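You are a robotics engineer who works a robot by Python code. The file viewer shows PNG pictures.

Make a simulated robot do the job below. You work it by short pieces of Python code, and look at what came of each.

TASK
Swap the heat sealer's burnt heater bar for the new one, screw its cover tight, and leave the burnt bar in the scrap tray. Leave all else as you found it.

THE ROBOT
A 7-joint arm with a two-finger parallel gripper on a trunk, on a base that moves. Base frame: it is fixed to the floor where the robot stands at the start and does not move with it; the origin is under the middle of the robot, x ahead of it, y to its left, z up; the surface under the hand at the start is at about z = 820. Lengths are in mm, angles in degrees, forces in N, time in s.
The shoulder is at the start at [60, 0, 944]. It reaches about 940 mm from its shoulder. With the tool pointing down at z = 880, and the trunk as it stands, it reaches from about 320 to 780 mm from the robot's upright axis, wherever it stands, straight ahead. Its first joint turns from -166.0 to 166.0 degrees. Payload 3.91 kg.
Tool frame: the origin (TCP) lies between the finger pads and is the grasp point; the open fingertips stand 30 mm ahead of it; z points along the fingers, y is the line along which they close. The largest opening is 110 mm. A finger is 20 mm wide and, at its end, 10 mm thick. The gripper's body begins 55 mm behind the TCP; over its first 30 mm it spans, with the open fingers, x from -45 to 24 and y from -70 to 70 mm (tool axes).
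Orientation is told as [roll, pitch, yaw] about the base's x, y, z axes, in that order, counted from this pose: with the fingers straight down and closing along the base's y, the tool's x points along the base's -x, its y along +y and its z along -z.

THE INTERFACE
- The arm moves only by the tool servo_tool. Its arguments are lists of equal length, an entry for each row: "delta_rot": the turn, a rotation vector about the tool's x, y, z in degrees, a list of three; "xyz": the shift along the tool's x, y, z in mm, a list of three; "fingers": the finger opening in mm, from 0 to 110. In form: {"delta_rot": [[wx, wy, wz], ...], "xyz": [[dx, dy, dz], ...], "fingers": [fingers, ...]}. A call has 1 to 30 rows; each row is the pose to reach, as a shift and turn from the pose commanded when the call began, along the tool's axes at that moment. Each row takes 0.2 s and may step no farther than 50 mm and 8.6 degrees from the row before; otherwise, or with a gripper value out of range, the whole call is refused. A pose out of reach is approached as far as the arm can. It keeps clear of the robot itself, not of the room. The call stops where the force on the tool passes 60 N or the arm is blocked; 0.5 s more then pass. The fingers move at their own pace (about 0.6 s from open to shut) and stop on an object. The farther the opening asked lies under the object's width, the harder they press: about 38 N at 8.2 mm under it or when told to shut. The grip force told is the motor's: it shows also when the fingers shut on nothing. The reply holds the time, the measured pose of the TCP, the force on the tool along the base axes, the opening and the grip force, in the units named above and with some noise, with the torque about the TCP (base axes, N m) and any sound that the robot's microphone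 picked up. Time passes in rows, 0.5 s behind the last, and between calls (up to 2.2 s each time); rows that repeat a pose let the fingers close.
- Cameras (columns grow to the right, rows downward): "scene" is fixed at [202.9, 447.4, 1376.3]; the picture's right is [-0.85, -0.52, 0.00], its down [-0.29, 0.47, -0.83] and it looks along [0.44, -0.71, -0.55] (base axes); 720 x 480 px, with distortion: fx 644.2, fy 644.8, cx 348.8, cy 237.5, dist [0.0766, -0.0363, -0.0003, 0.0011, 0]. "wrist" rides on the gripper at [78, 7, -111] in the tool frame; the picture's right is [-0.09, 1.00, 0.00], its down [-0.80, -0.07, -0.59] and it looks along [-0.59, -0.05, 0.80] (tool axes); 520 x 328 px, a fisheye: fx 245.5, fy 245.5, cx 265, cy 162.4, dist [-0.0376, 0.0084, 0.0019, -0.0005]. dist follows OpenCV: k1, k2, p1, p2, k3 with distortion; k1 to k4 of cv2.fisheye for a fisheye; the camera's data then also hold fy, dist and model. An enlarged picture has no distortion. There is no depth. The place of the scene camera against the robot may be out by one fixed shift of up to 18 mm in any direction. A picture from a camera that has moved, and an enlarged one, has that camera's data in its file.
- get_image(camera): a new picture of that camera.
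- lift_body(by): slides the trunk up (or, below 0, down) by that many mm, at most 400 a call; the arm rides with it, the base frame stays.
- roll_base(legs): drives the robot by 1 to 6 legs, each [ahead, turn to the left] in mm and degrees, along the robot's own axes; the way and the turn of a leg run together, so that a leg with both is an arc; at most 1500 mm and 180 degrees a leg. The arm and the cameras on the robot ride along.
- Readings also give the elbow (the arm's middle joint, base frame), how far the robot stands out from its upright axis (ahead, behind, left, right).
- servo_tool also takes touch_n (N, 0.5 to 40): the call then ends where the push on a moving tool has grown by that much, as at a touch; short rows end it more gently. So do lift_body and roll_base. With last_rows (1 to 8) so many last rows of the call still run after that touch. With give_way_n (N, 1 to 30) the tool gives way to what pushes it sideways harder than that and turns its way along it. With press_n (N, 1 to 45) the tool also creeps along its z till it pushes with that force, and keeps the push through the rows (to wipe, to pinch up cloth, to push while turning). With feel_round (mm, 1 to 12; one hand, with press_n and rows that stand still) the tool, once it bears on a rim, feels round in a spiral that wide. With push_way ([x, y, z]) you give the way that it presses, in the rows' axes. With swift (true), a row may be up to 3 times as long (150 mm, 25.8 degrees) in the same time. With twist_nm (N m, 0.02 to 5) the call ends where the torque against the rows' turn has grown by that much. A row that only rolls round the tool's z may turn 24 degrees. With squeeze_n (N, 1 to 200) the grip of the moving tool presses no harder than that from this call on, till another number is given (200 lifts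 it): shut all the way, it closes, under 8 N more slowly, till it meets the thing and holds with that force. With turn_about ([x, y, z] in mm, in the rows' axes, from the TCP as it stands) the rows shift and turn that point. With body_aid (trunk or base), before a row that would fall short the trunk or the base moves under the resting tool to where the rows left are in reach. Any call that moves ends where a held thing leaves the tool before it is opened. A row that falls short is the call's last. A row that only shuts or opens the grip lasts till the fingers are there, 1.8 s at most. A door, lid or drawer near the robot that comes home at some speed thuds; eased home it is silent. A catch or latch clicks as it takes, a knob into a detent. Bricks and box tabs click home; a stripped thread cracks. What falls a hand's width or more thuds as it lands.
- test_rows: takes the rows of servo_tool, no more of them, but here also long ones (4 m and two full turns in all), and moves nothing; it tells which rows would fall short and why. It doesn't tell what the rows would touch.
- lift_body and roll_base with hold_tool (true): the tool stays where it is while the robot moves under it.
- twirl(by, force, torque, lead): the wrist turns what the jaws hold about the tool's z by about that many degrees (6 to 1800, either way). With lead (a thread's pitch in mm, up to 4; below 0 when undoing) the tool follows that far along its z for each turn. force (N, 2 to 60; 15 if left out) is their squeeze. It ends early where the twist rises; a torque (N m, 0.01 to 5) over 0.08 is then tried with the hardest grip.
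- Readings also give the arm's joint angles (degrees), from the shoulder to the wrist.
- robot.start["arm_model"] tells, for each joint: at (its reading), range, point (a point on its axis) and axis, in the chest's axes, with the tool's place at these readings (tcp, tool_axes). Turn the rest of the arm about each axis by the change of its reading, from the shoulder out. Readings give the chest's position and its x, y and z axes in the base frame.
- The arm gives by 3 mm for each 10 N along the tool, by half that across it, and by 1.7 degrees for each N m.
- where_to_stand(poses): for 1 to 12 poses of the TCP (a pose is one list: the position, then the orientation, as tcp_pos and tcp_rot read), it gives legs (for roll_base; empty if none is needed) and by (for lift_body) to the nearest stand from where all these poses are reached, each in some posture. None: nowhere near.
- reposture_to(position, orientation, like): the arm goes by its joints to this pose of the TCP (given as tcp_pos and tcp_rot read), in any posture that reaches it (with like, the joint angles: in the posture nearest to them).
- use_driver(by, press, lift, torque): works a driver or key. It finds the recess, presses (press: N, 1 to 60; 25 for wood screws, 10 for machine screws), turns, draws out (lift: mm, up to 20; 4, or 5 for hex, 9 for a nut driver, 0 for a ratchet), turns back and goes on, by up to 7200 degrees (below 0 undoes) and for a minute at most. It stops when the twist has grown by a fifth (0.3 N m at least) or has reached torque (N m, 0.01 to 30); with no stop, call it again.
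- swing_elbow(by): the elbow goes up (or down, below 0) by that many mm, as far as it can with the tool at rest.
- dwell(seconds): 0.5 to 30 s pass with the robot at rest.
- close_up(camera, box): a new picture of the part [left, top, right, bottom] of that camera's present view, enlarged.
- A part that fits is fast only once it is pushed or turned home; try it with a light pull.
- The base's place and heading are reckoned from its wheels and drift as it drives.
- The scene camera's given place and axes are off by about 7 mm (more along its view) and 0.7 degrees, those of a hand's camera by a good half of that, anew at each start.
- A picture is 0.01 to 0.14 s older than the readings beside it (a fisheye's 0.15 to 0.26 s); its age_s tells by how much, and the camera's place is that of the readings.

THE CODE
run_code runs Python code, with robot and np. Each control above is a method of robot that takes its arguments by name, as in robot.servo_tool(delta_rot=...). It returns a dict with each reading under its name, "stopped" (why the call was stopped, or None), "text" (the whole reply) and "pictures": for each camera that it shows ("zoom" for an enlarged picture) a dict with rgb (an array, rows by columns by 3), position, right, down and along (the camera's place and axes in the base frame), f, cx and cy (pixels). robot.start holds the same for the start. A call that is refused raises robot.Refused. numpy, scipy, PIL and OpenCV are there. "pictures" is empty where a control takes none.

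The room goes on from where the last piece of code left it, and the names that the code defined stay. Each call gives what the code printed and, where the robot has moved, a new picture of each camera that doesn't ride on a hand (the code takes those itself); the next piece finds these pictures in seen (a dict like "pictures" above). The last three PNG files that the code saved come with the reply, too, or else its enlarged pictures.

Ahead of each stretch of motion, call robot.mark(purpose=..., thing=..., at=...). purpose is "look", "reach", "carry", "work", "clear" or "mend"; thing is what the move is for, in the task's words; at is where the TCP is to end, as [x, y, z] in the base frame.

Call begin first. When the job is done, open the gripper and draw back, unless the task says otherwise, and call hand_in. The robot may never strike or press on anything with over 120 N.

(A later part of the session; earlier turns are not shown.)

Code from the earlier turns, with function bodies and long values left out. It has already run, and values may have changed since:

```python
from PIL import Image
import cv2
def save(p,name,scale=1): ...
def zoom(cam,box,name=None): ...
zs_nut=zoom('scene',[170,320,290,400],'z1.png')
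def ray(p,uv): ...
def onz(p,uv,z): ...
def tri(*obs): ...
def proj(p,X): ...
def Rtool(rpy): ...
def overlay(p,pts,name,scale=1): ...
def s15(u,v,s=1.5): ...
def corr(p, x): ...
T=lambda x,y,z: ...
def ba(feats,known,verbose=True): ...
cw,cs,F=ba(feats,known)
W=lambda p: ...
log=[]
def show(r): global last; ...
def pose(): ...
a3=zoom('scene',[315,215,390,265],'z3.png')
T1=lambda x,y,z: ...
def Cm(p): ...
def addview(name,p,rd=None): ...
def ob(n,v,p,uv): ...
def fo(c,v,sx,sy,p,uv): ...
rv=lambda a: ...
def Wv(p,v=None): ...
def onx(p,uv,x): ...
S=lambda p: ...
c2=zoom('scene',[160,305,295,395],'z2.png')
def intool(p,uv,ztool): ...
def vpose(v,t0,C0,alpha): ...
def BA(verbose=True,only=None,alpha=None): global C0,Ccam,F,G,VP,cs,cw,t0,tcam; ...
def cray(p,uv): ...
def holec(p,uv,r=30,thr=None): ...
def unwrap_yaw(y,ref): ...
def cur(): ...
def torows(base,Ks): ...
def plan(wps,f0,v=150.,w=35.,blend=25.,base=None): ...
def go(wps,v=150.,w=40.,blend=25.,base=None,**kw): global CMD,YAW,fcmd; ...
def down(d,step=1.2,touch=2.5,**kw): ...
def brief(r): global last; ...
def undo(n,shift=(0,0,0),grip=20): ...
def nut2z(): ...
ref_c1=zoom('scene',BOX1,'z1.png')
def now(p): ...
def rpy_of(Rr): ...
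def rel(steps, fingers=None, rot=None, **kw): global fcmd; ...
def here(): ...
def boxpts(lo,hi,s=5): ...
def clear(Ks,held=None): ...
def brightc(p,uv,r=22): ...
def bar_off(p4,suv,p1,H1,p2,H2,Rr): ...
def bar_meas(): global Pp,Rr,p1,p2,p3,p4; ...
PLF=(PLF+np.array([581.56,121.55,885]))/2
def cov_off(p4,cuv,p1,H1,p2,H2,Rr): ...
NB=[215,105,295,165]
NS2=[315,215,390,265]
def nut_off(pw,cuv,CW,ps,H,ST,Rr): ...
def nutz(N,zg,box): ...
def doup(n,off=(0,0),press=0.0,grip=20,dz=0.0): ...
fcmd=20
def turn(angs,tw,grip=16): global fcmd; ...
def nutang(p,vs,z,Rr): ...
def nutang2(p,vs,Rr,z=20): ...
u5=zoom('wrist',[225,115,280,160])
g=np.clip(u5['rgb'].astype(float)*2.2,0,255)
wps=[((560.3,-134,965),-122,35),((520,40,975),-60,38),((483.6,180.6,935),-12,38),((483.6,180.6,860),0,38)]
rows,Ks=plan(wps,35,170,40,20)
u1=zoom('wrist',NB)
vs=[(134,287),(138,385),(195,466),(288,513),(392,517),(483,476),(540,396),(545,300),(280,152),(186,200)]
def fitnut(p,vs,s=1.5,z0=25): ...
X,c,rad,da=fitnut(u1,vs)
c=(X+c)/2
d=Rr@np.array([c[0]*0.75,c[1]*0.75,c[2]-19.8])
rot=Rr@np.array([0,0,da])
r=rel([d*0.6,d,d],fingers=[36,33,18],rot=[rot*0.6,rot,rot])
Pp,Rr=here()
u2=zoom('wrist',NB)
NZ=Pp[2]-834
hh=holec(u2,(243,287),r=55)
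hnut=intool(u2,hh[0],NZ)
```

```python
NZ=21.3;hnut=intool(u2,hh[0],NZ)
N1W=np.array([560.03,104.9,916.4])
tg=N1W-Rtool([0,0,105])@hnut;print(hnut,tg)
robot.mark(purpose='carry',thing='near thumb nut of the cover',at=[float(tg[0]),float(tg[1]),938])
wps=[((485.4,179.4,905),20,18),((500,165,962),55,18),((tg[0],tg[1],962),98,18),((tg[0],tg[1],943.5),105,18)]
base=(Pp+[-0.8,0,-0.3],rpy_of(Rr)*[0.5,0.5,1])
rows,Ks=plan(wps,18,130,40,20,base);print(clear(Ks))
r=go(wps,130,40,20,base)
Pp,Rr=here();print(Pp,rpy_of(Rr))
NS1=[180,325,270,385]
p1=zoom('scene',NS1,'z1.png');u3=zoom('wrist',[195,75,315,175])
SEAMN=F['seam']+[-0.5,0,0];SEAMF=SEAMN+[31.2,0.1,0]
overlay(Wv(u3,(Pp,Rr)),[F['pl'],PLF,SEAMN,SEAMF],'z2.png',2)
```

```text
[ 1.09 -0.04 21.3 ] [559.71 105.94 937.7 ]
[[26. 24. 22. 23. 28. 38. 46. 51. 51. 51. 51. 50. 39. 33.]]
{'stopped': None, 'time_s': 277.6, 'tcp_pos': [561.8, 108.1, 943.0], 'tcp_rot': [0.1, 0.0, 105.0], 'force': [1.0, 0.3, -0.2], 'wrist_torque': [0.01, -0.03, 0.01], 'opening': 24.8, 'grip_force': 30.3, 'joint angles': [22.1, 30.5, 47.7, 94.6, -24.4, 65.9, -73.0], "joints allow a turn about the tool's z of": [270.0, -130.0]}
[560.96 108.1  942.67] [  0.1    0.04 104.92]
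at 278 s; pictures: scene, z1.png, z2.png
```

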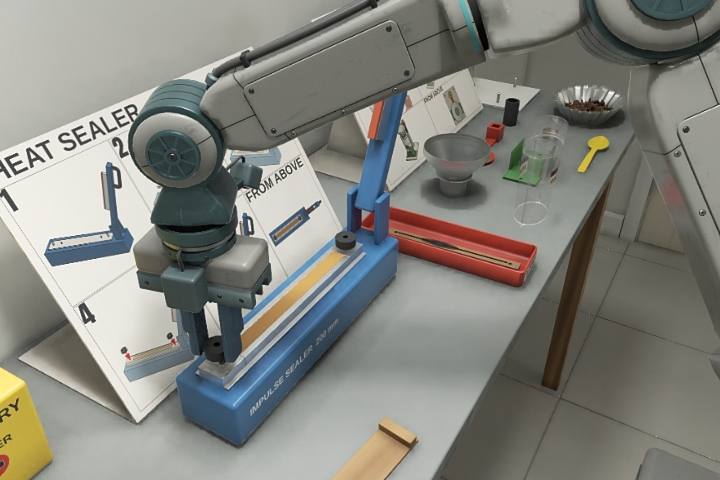

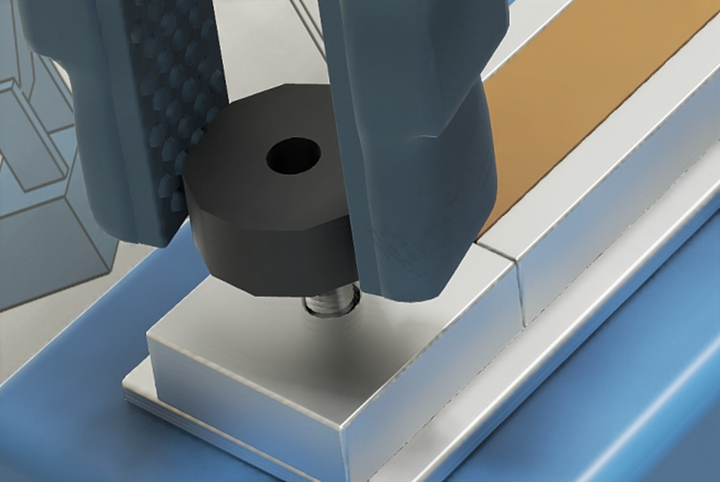

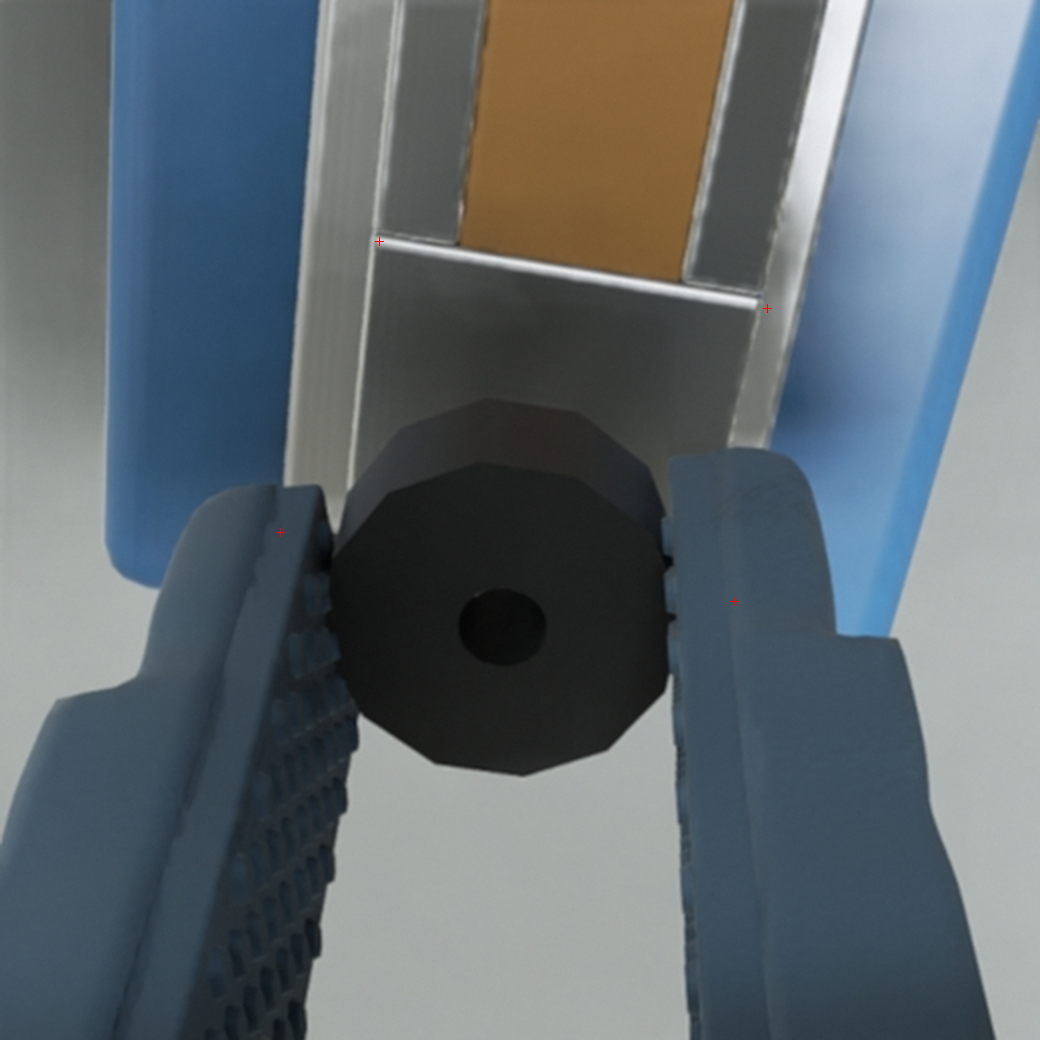

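```python
N1T=onx(S(c2),holec(c2,(317,244))[0],560.03);print('first seat',N1T);N1W=N1T+[0,0,4.05]
sh=onz(S(p1),(516,261),897.6)-onz(S(ref_c1),(513,258),897.6);print('cover shift',sh)
SM=np.array([560.08,N1T[1]-16.9,897.5])+sh
H=holec(p1,(293,156),r=40)[0];print(H)
cuv=proj(dict(u3,position=np.zeros(3)),(ray(u3,s15(377,234,2))[1]/abs(ray(u3,s15(377,234,2))[1][2])+ray(u3,s15(762,297,2))[1]/abs(ray(u3,s15(762,297,2))[1][2])))
nut_off(u3,cuv,SM,p1,H,N1W,Rr);print('readings',Pp+Rr@hnut-N1W)
```

```text
first seat [560.03 104.88 912.51]
cover shift [-0.67  0.22 -0.  ]
[292.86 155.6 ]
919 [0.8  3.83 2.42] [ 3.07 -0.49  2.44]
920 [0.84 3.47 3.42] [2.26 0.28 3.44]
921 [0.88 3.11 4.42] [1.44 1.05 4.44]
922 [0.93 2.74 5.42] [0.63 1.81 5.44]
923 [0.97 2.38 6.42] [-0.19  2.58  6.44]
readings [1.21 2.15 4.81]
at 278 s; pictures: none, as the robot has not moved
```

```python
zs=[-0.3,-1,-2,-3,-4,-5,-6,-7,-8,-9,-10]
r=rel([[-0.7,-2.1,z] for z in zs],touch_n=4)
Pp,Rr=here();print(Pp,rpy_of(Rr))
def nutz(N,zg,box,rr=36):
    p=zoom('scene',box);uv=proj(S(p),[N[0],N[1],zg]);h=holec(p,uv,r=rr);h=holec(p,h[0],r=rr);return p,onx(S(p),h[0],N[0]),h[1]
p,X,a=nutz(N1W,Pp[2]-NZ,NS1,38);print(X,a);save(p,'z1.png')
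u3=zoom('wrist',[195,75,315,175]);save(u3,'z2.png',2)
```

```text
stopped in row 9: the force on the tool changed by as much as was asked; the commanded pose now lies on the row's line, as far along as the tool got 279.8 [561.1, 106.1, 938.3] [0.0, 0.1, 104.8] F [2.6, 0.5, 0.2] T [0.03, -0.02, 0.01] op 24.7 29.3 elbow [270.4, -55.9, 1260.1] []
[560.22 105.68 938.2 ] [ -0.04   0.07 104.82]
[560.03 104.84 916.44] 1551
at 280 s; pictures: scene, z1.png, z2.png
```

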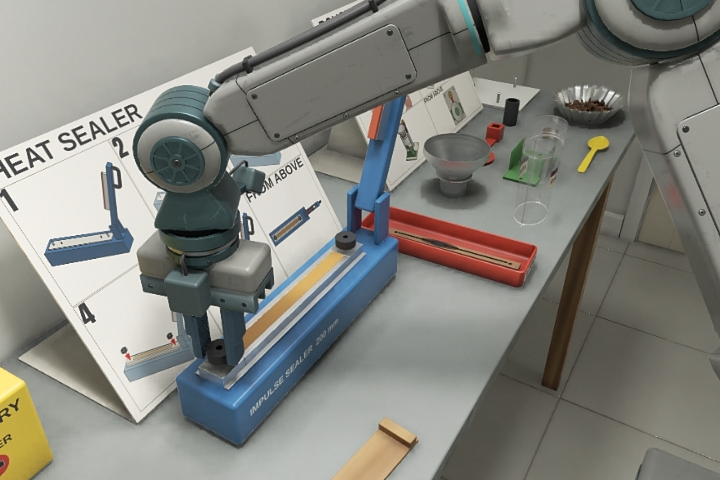

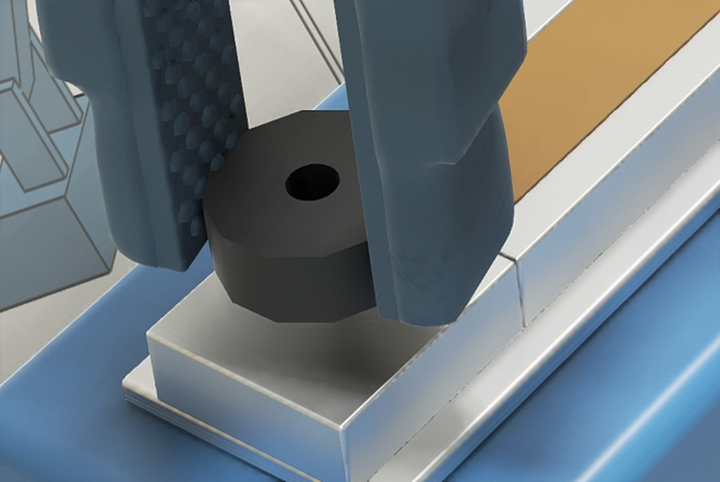

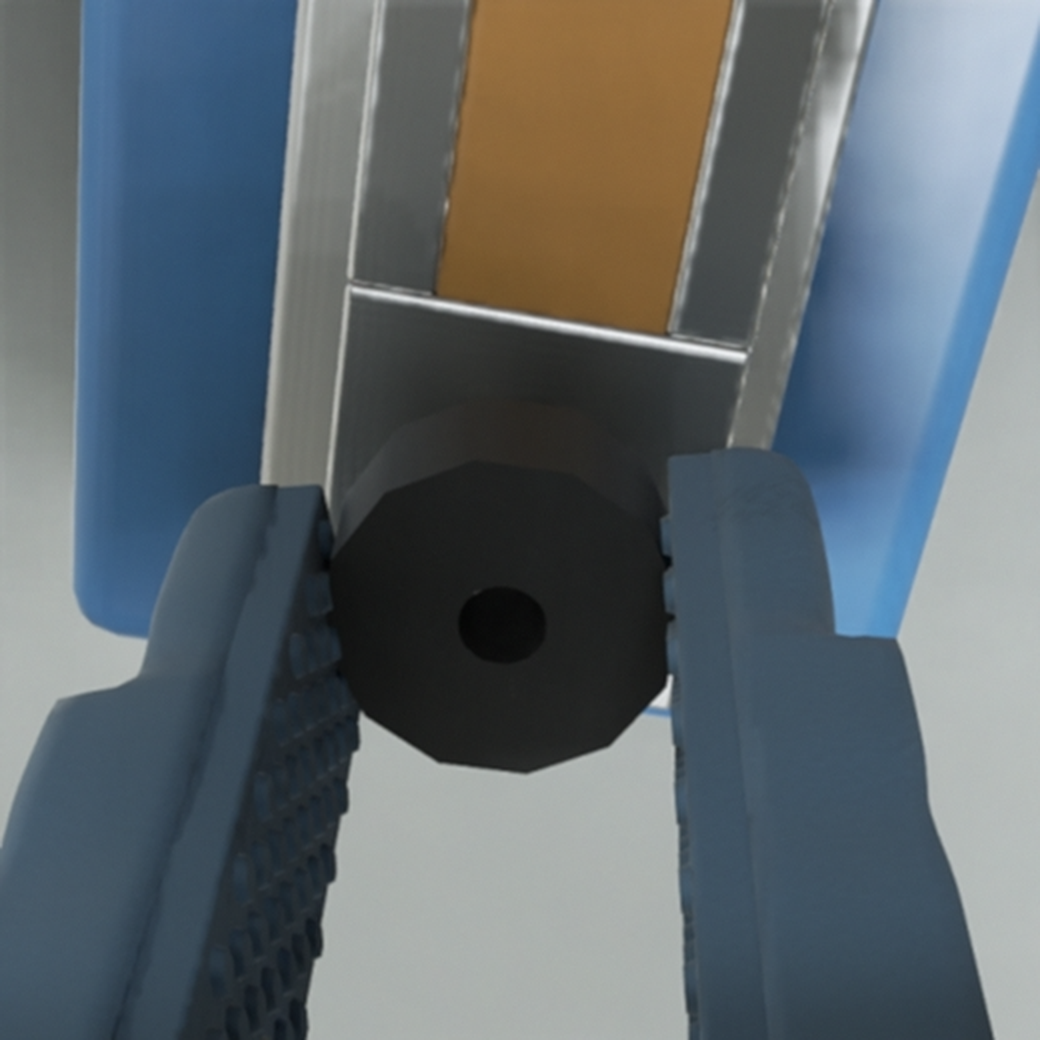

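```python
robot.mark(purpose='work',thing='near thumb nut of the cover',at=[560,105,932])
PR2=np.array([16,39,62,85,108,131,154,172,180.])
def half(off=(0,0),press=0.0,dz=0.0,grip=20):
    global fcmd
    o=np.array([off[0],off[1],0.]);xyz=[];dr=[];fg=[]
    for a in PR2: xyz.append(o-rv([0,0,a])@(o*[1,0,0])+[0,0,a/360+press]);dr.append([0,0,a]);fg.append(fcmd)
    xyz.append(xyz[-1]);dr.append([0,0,180]);fg.append(34);s=xyz[-1];e=o+[0,0,0.5+dz]
    for a in PR2: xyz.append(s+(e-s)*a/180);dr.append([0,0,180-a]);fg.append(34)
    xyz.append(xyz[-1]);dr.append([0,0,0]);fg.append(grip)
    r=brief(robot.servo_tool(xyz=np.array(xyz,float).tolist(),delta_rot=np.array(dr,float).tolist(),fingers=fg));fcmd=grip;return r
n1s=0
for k in range(7):
    r=half((1.0,-0.4),1.0,1.8) if k==0 else half();n1s+=1
    p,X,a=nutz(N1W,916.45-0.5*n1s,NS1,38);print('   strokes',n1s,X,a)
    if r['stopped'] or np.linalg.norm(r['force'])>10 or abs(X[2]-(916.45-0.5*n1s))>0.3: break
save(p,'z1.png');u2=zoom('wrist',NB);save(u2,'z2.png',1.5)
```

```text
None 284.9 [560.6, 106.2, 935.6] [-0.2, 0.2, 105.4] F [5.0, 1.4, -0.1] T [-0.06, 0.09, -0.06] op 24.7 18.6 elbow [270.4, -55.9, 1260.1] []
   strokes 1 [560.03 104.82 915.94] 1543
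None 289.9 [560.5, 105.0, 934.2] [-0.2, 0.2, 105.4] F [2.8, 2.2, -0.3] T [0.02, 0.11, -0.01] op 24.7 19.2 elbow [271.1, -51.3, 1259.3] []
   strokes 2 [560.03 104.83 915.46] 1545
None 295.3 [560.2, 104.8, 935.7] [-0.1, 0.1, 105.4] F [1.6, 1.2, -0.6] T [0.01, -0.15, 0.0] op 24.7 18.1 elbow [269.1, -53.6, 1256.4] []
   strokes 3 [560.03 104.87 915.  ] 1538
None 300.4 [560.3, 104.5, 935.4] [-0.1, -0.1, 105.1] F [3.1, 0.1, 0.4] T [0.0, 0.03, 0.02] op 24.8 18.9 elbow [269.1, -53.6, 1256.4] []
   strokes 4 [560.03 104.83 914.48] 1545
None 305.4 [560.7, 104.6, 932.1] [0.0, -0.1, 105.0] F [2.7, 0.8, 0.3] T [0.01, 0.03, 0.03] op 24.7 21.9 elbow [270.9, -56.6, 1259.6] []
   strokes 5 [560.03 104.85 914.  ] 1536
None 310.5 [560.8, 104.1, 932.0] [-0.1, -0.1, 105.0] F [2.4, 0.7, 0.0] T [0.06, 0.12, 0.03] op 24.7 22.5 elbow [270.9, -56.6, 1259.6] []
   strokes 6 [560.03 104.84 913.5 ] 1550
None 315.5 [560.4, 103.8, 930.5] [0.0, 0.0, 105.1] F [3.3, 1.3, -0.7] T [-0.05, 0.0, -0.05] op 25.2 22.5 elbow [269.3, -55.6, 1257.7] []
   strokes 7 [560.03 104.84 913.01] 1535
at 316 s; pictures: scene, z1.png, z2.png
```

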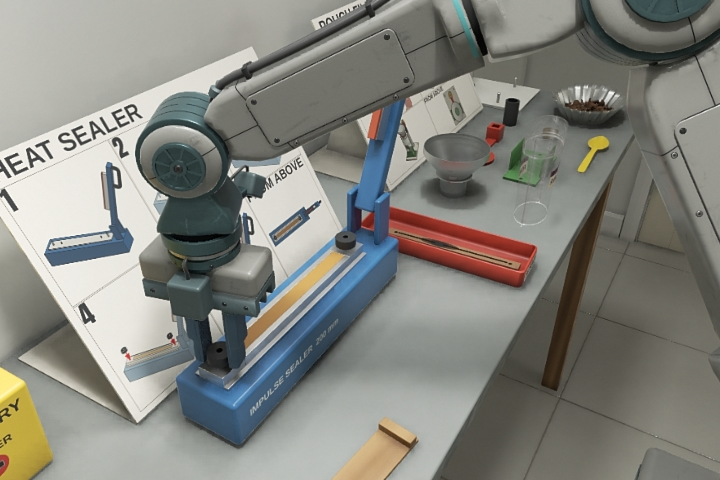

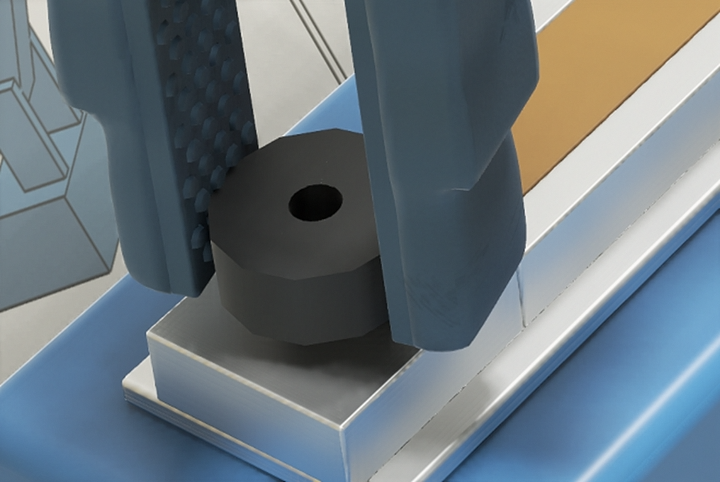

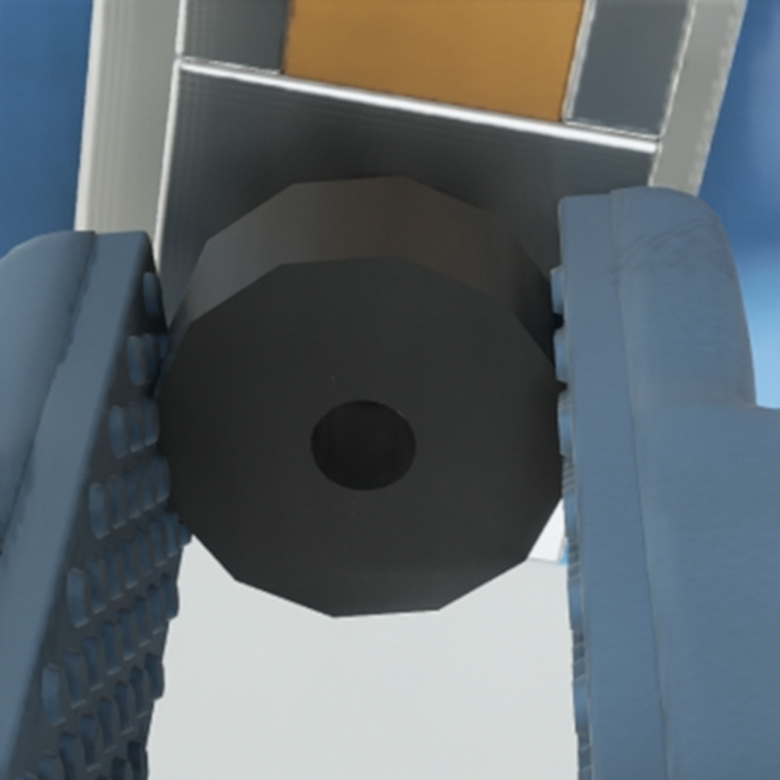

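```python
angs=[0,14,36,59,82,105,126,143,155,163]+[163+3.6*i for i in range(1,21)]
fcmd=12.5
r=brief(robot.servo_tool(xyz=[[0,0,a/720] for a in angs],delta_rot=[[0,0,float(a)] for a in angs],fingers=[12.5]*len(angs),twist_nm=0.42))
YAW=r['tcp_rot'][2]
u5=zoom('wrist',[225,115,280,160]);g=np.clip(u5['rgb'].astype(float)*2.2,0,255);Image.fromarray(g.astype(np.uint8)).resize((1040,1040),Image.LANCZOS).save('z1.png')
zoom('scene',NS1,'z2.png')
```

```text
stopped in row 28: the torque grew by the amount asked; the commanded pose is now the measured one 322.7 [561.5, 106.3, 932.2] [0.1, 0.2, -117.5] F [3.2, 1.2, 0.0] T [0.14, 0.12, -0.01] op 24.7 36.3 elbow [244.6, 42.6, 1280.8] []
at 323 s; pictures: scene, z1.png, z2.png
```

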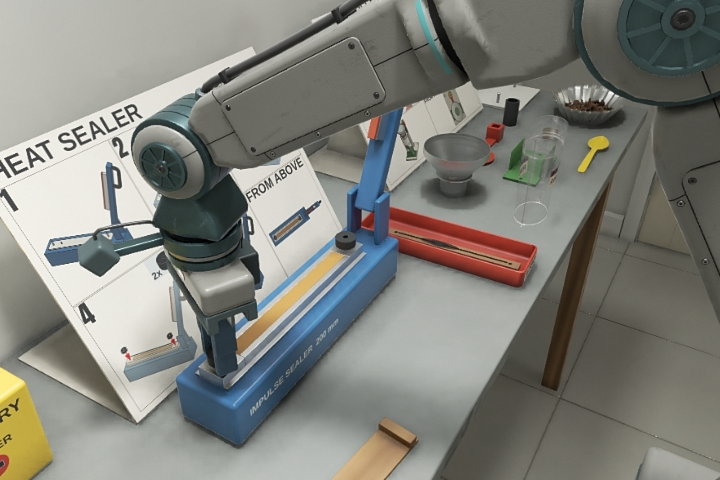

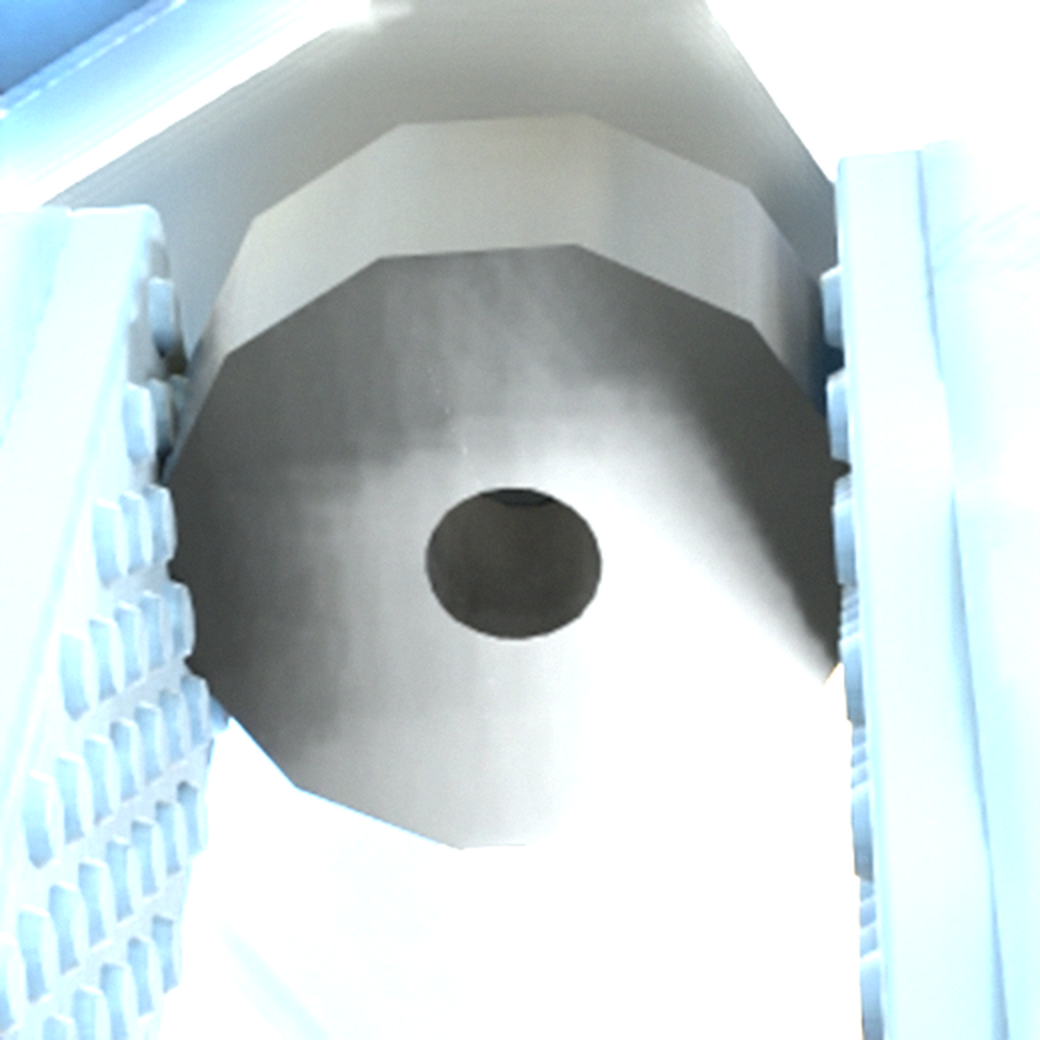

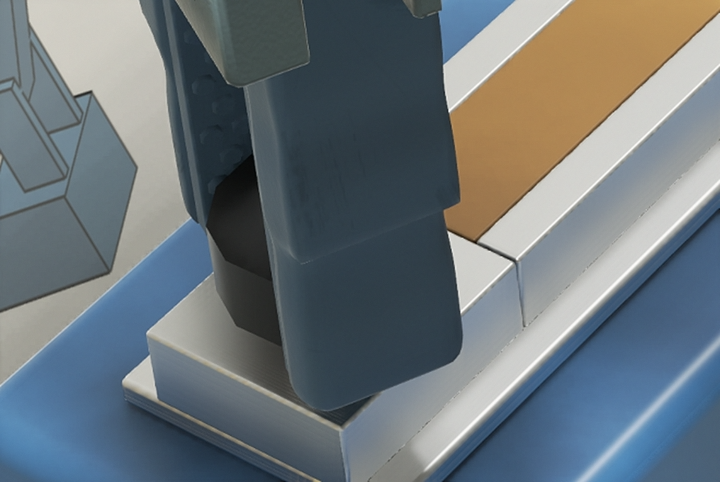

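```python
vs=[(226,356),(383,257),(577,244),(751,322),(462,849),(298,787)]
print(nutang2(u5,vs,now(u5)[1]))
r=turn([1.2,2.4,3.6,4.8,6],0.52,grip=12.5);YAW=r['tcp_rot'][2]
u5=zoom('wrist',[225,115,280,160]);g=np.clip(u5['rgb'].astype(float)*1.5,0,255);Image.fromarray(g.astype(np.uint8)).resize((1040,1040),Image.LANCZOS).save('z1.png')
```

```text
-13.173162599976614
None 325.2 [561.5, 106.3, 932.2] [0.2, 0.2, -122.2] F [3.9, 0.0, 0.5] T [-0.13, -0.02, 0.51] op 25.1 36.5 elbow [242.1, 47.3, 1279.8] []
at 325 s; pictures: scene, z1.png
```

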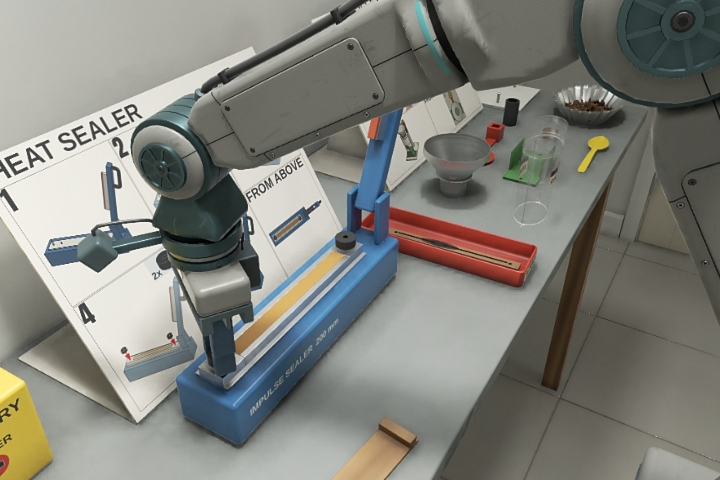

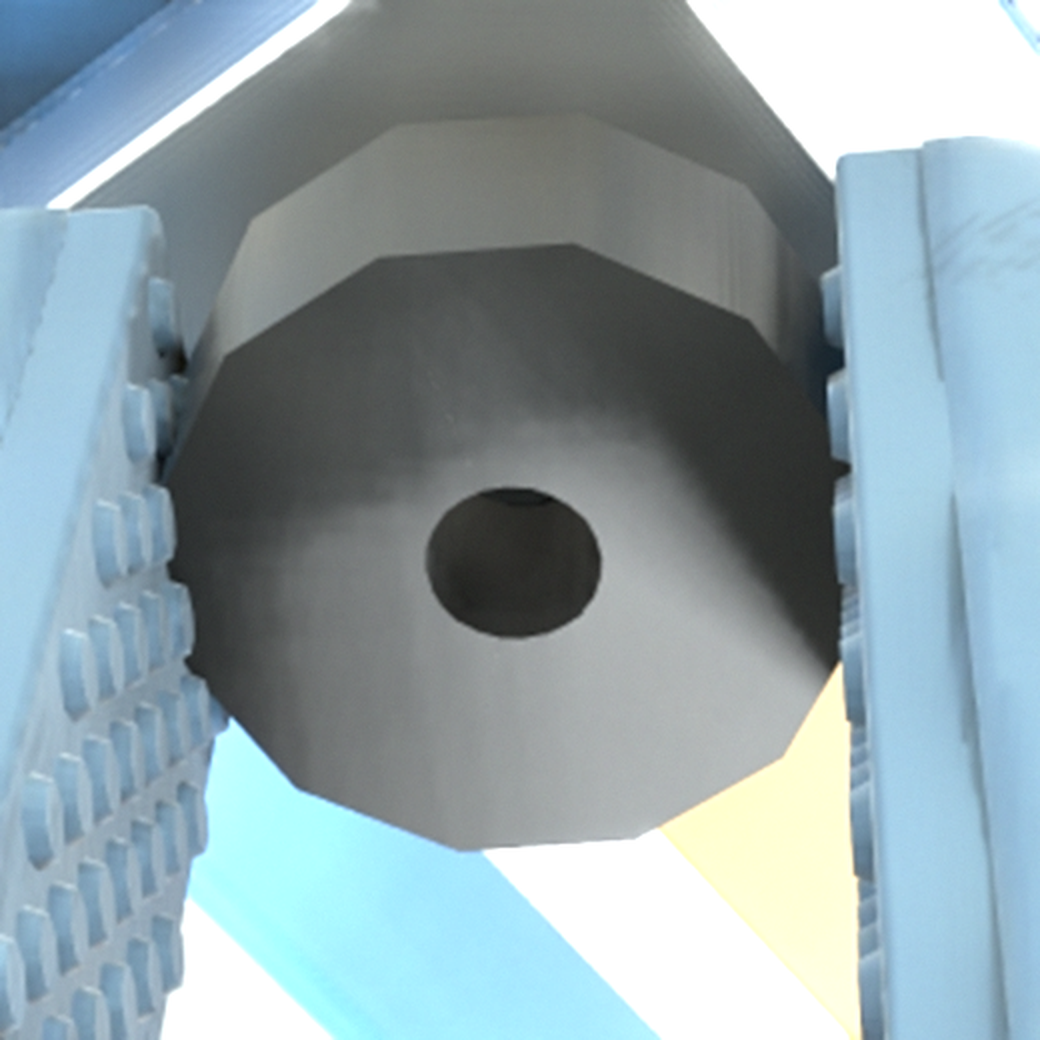

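```python
def holec2(p,uv,r=36):
    g=p['rgb'].astype(float).mean(2);u,v=int(round(uv[0])),int(round(uv[1]));s=g[v-r:v+r+1,u-r:u+r+1]
    s=cv2.resize(cv2.GaussianBlur(s,(0,0),0.8),None,fx=6,fy=6,interpolation=cv2.INTER_CUBIC);c=s.shape[0]//2
    lo=np.median(s[c-40:c+40,c-60:c+60]);hi=np.median(np.r_[s[c-140,c-60:c+60],s[c+140,c-60:c+60]])
    n,l=cv2.connectedComponents((s<lo+(hi-lo)*0.6).astype(np.uint8));yy,xx=np.nonzero(l==l[c,c]);return np.array([(xx.mean()+.5)/6-.5+u-r,(yy.mean()+.5)/6-.5+v-r]),len(xx)/36
np.set_printoptions(precision=3)
h=holec2(a3,(292,209));print('first',h,onx(S(a3),h[0],560.85))
for i in range(3):
    p=zoom('scene',NS2);h=holec2(p,(292,209));print('now',h,onx(S(p),h[0],560.85))
Image.fromarray(np.hstack([a3['rgb'][120:400,150:450],p['rgb'][120:400,150:450]]).astype(np.uint8)).resize((1200,560),Image.LANCZOS).save('z1.png')
```

```text
first (array([291.878, 208.843]), 1115.638888888889) [ 560.85  -135.564  912.347]
now (array([291.873, 209.017]), 1114.75) [ 560.85  -135.562  912.321]
now (array([291.876, 209.025]), 1115.3333333333333) [ 560.85  -135.563  912.319]
now (array([291.879, 209.021]), 1115.8333333333333) [ 560.85  -135.564  912.319]
at 325 s; pictures: z1.png
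```

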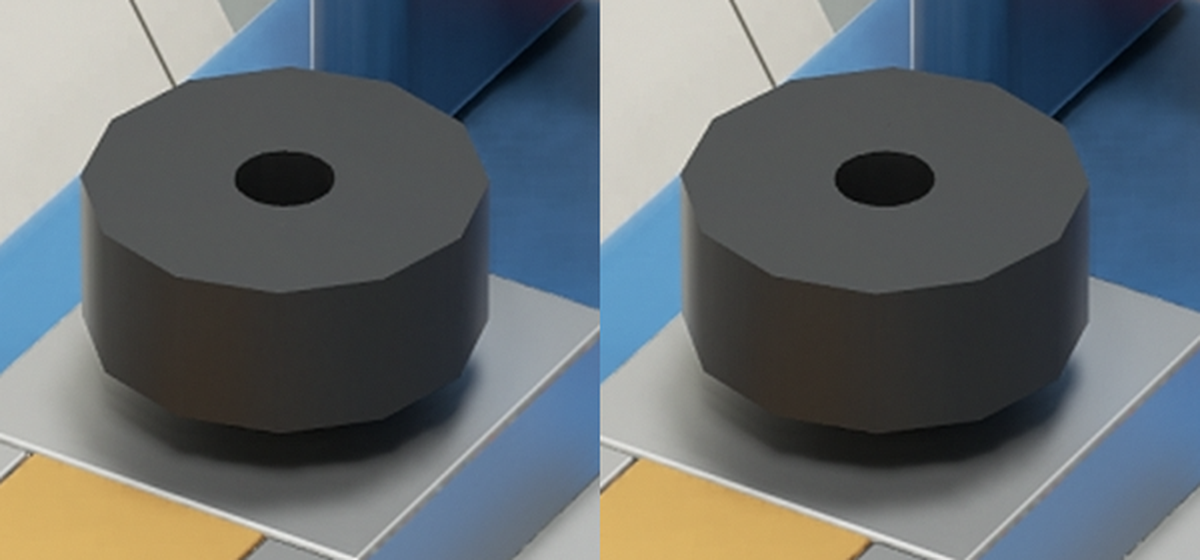

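```python
robot.mark(purpose='clear',thing='near thumb nut of the cover',at=[500,110,1075])
r=rel([[0,0,0]],fingers=38)
r=go([((561,106,985),YAW,55),((500,110,1075),YAW,100)],v=150,blend=30)
h=holec2(zs_nut,(296,185));print('first',h,onx(S(zs_nut),h[0],560.03))
p=zoom('scene',[170,320,290,400],'z1.png');h=holec2(p,(296,185));print('now',h,onx(S(p),h[0],560.03))
save(robot.get_image(camera='wrist')['pictures']['wrist'],'w1.png',2)
zoom('scene',[310,170,560,320],'z2.png')
print([ (l['time_s'],k,v) for l in log for k,v in l.items() if 'sound' in k.lower() or 'heard' in k.lower()], [l['time_s'] for l in log if any(w in l['text'].lower() for w in ('thud','crack','click','sound'))])
```

```text
None 326.2 [559.6, 104.3, 930.3] [0.2, 0.2, -122.2] F [1.3, 0.5, -0.5] T [-0.02, 0.0, 0.02] op 37.7 0.1 elbow [241.5, 44.8, 1277.5] []
{'stopped': None, 'time_s': 328.3, 'tcp_pos': [498.7, 113.7, 1077.3], 'tcp_rot': [0.2, -0.1, -123.1], 'force': [0.2, -0.5, 0.1], 'wrist_torque': [0.02, 0.01, 0.01], 'opening': 99.9, 'grip_force': 0.0, 'joint angles': [-17.5, 9.8, -3.4, 91.6, 0.4, 78.4, 137.2], "joints allow a turn about the tool's z of": [30.0, -310.0]}
first (array([295.945, 184.85 ]), 890.8333333333334) [560.03  104.822 912.453]
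now (array([295.922, 184.969]), 885.2777777777778) [560.03  104.831 912.434]
[] []
at 328 s; pictures: scene, z1.png, w1.png, z2.png
```

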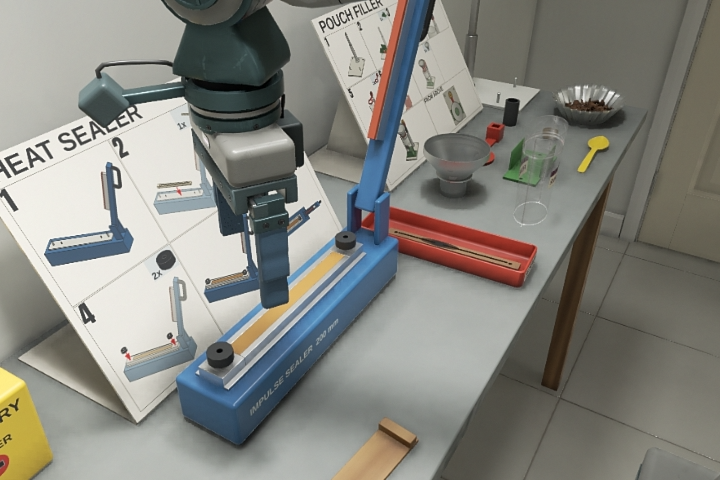

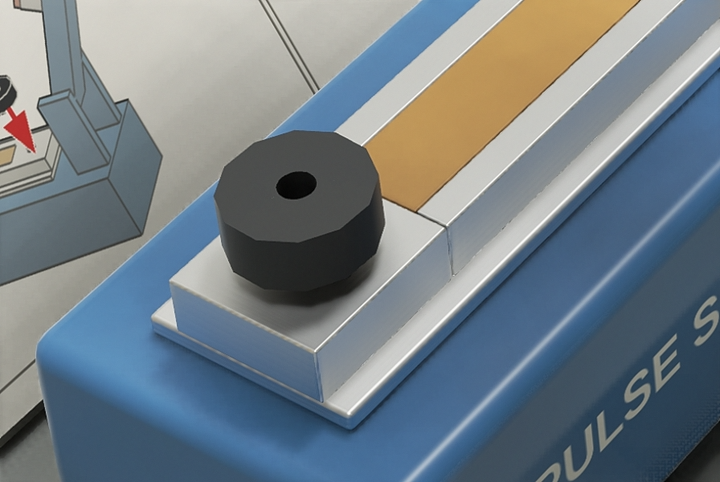

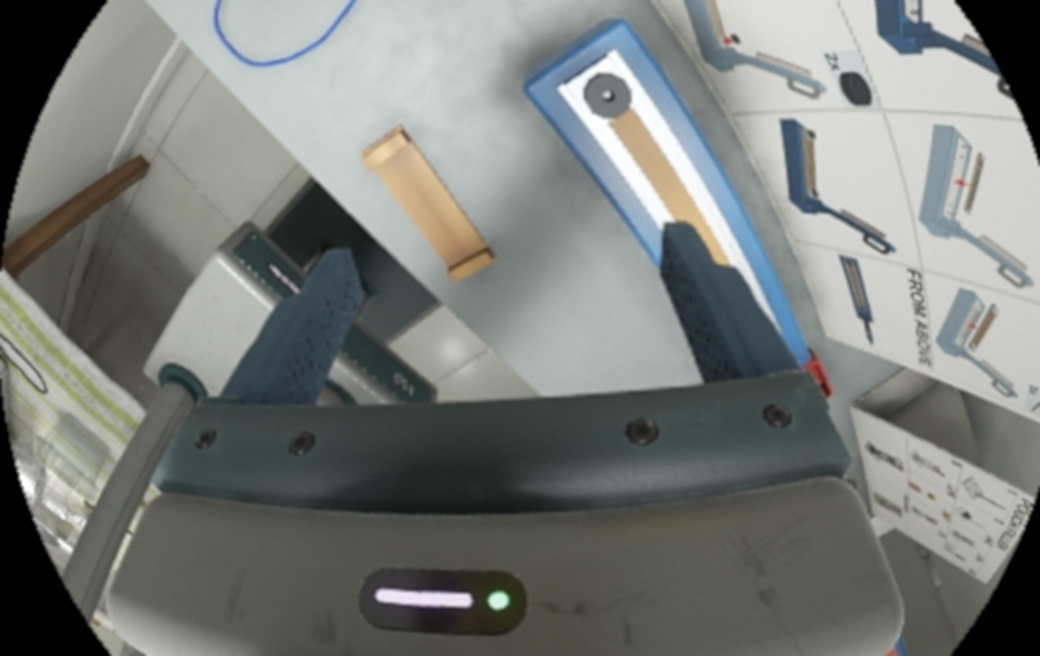

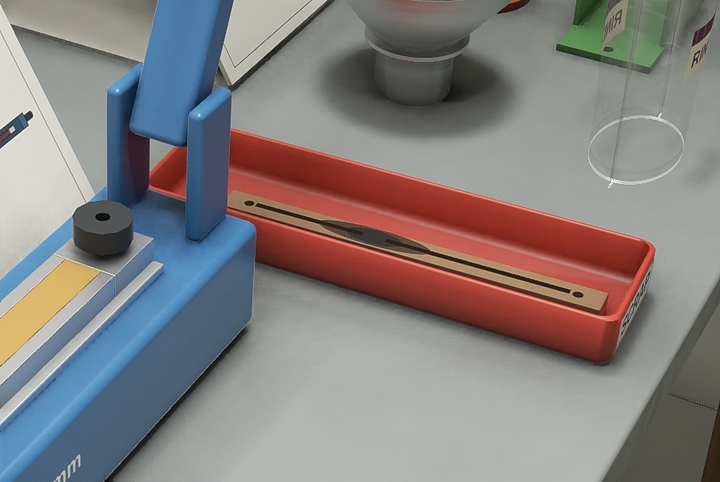

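Request:
hand_in()

```text
Handed in.
```

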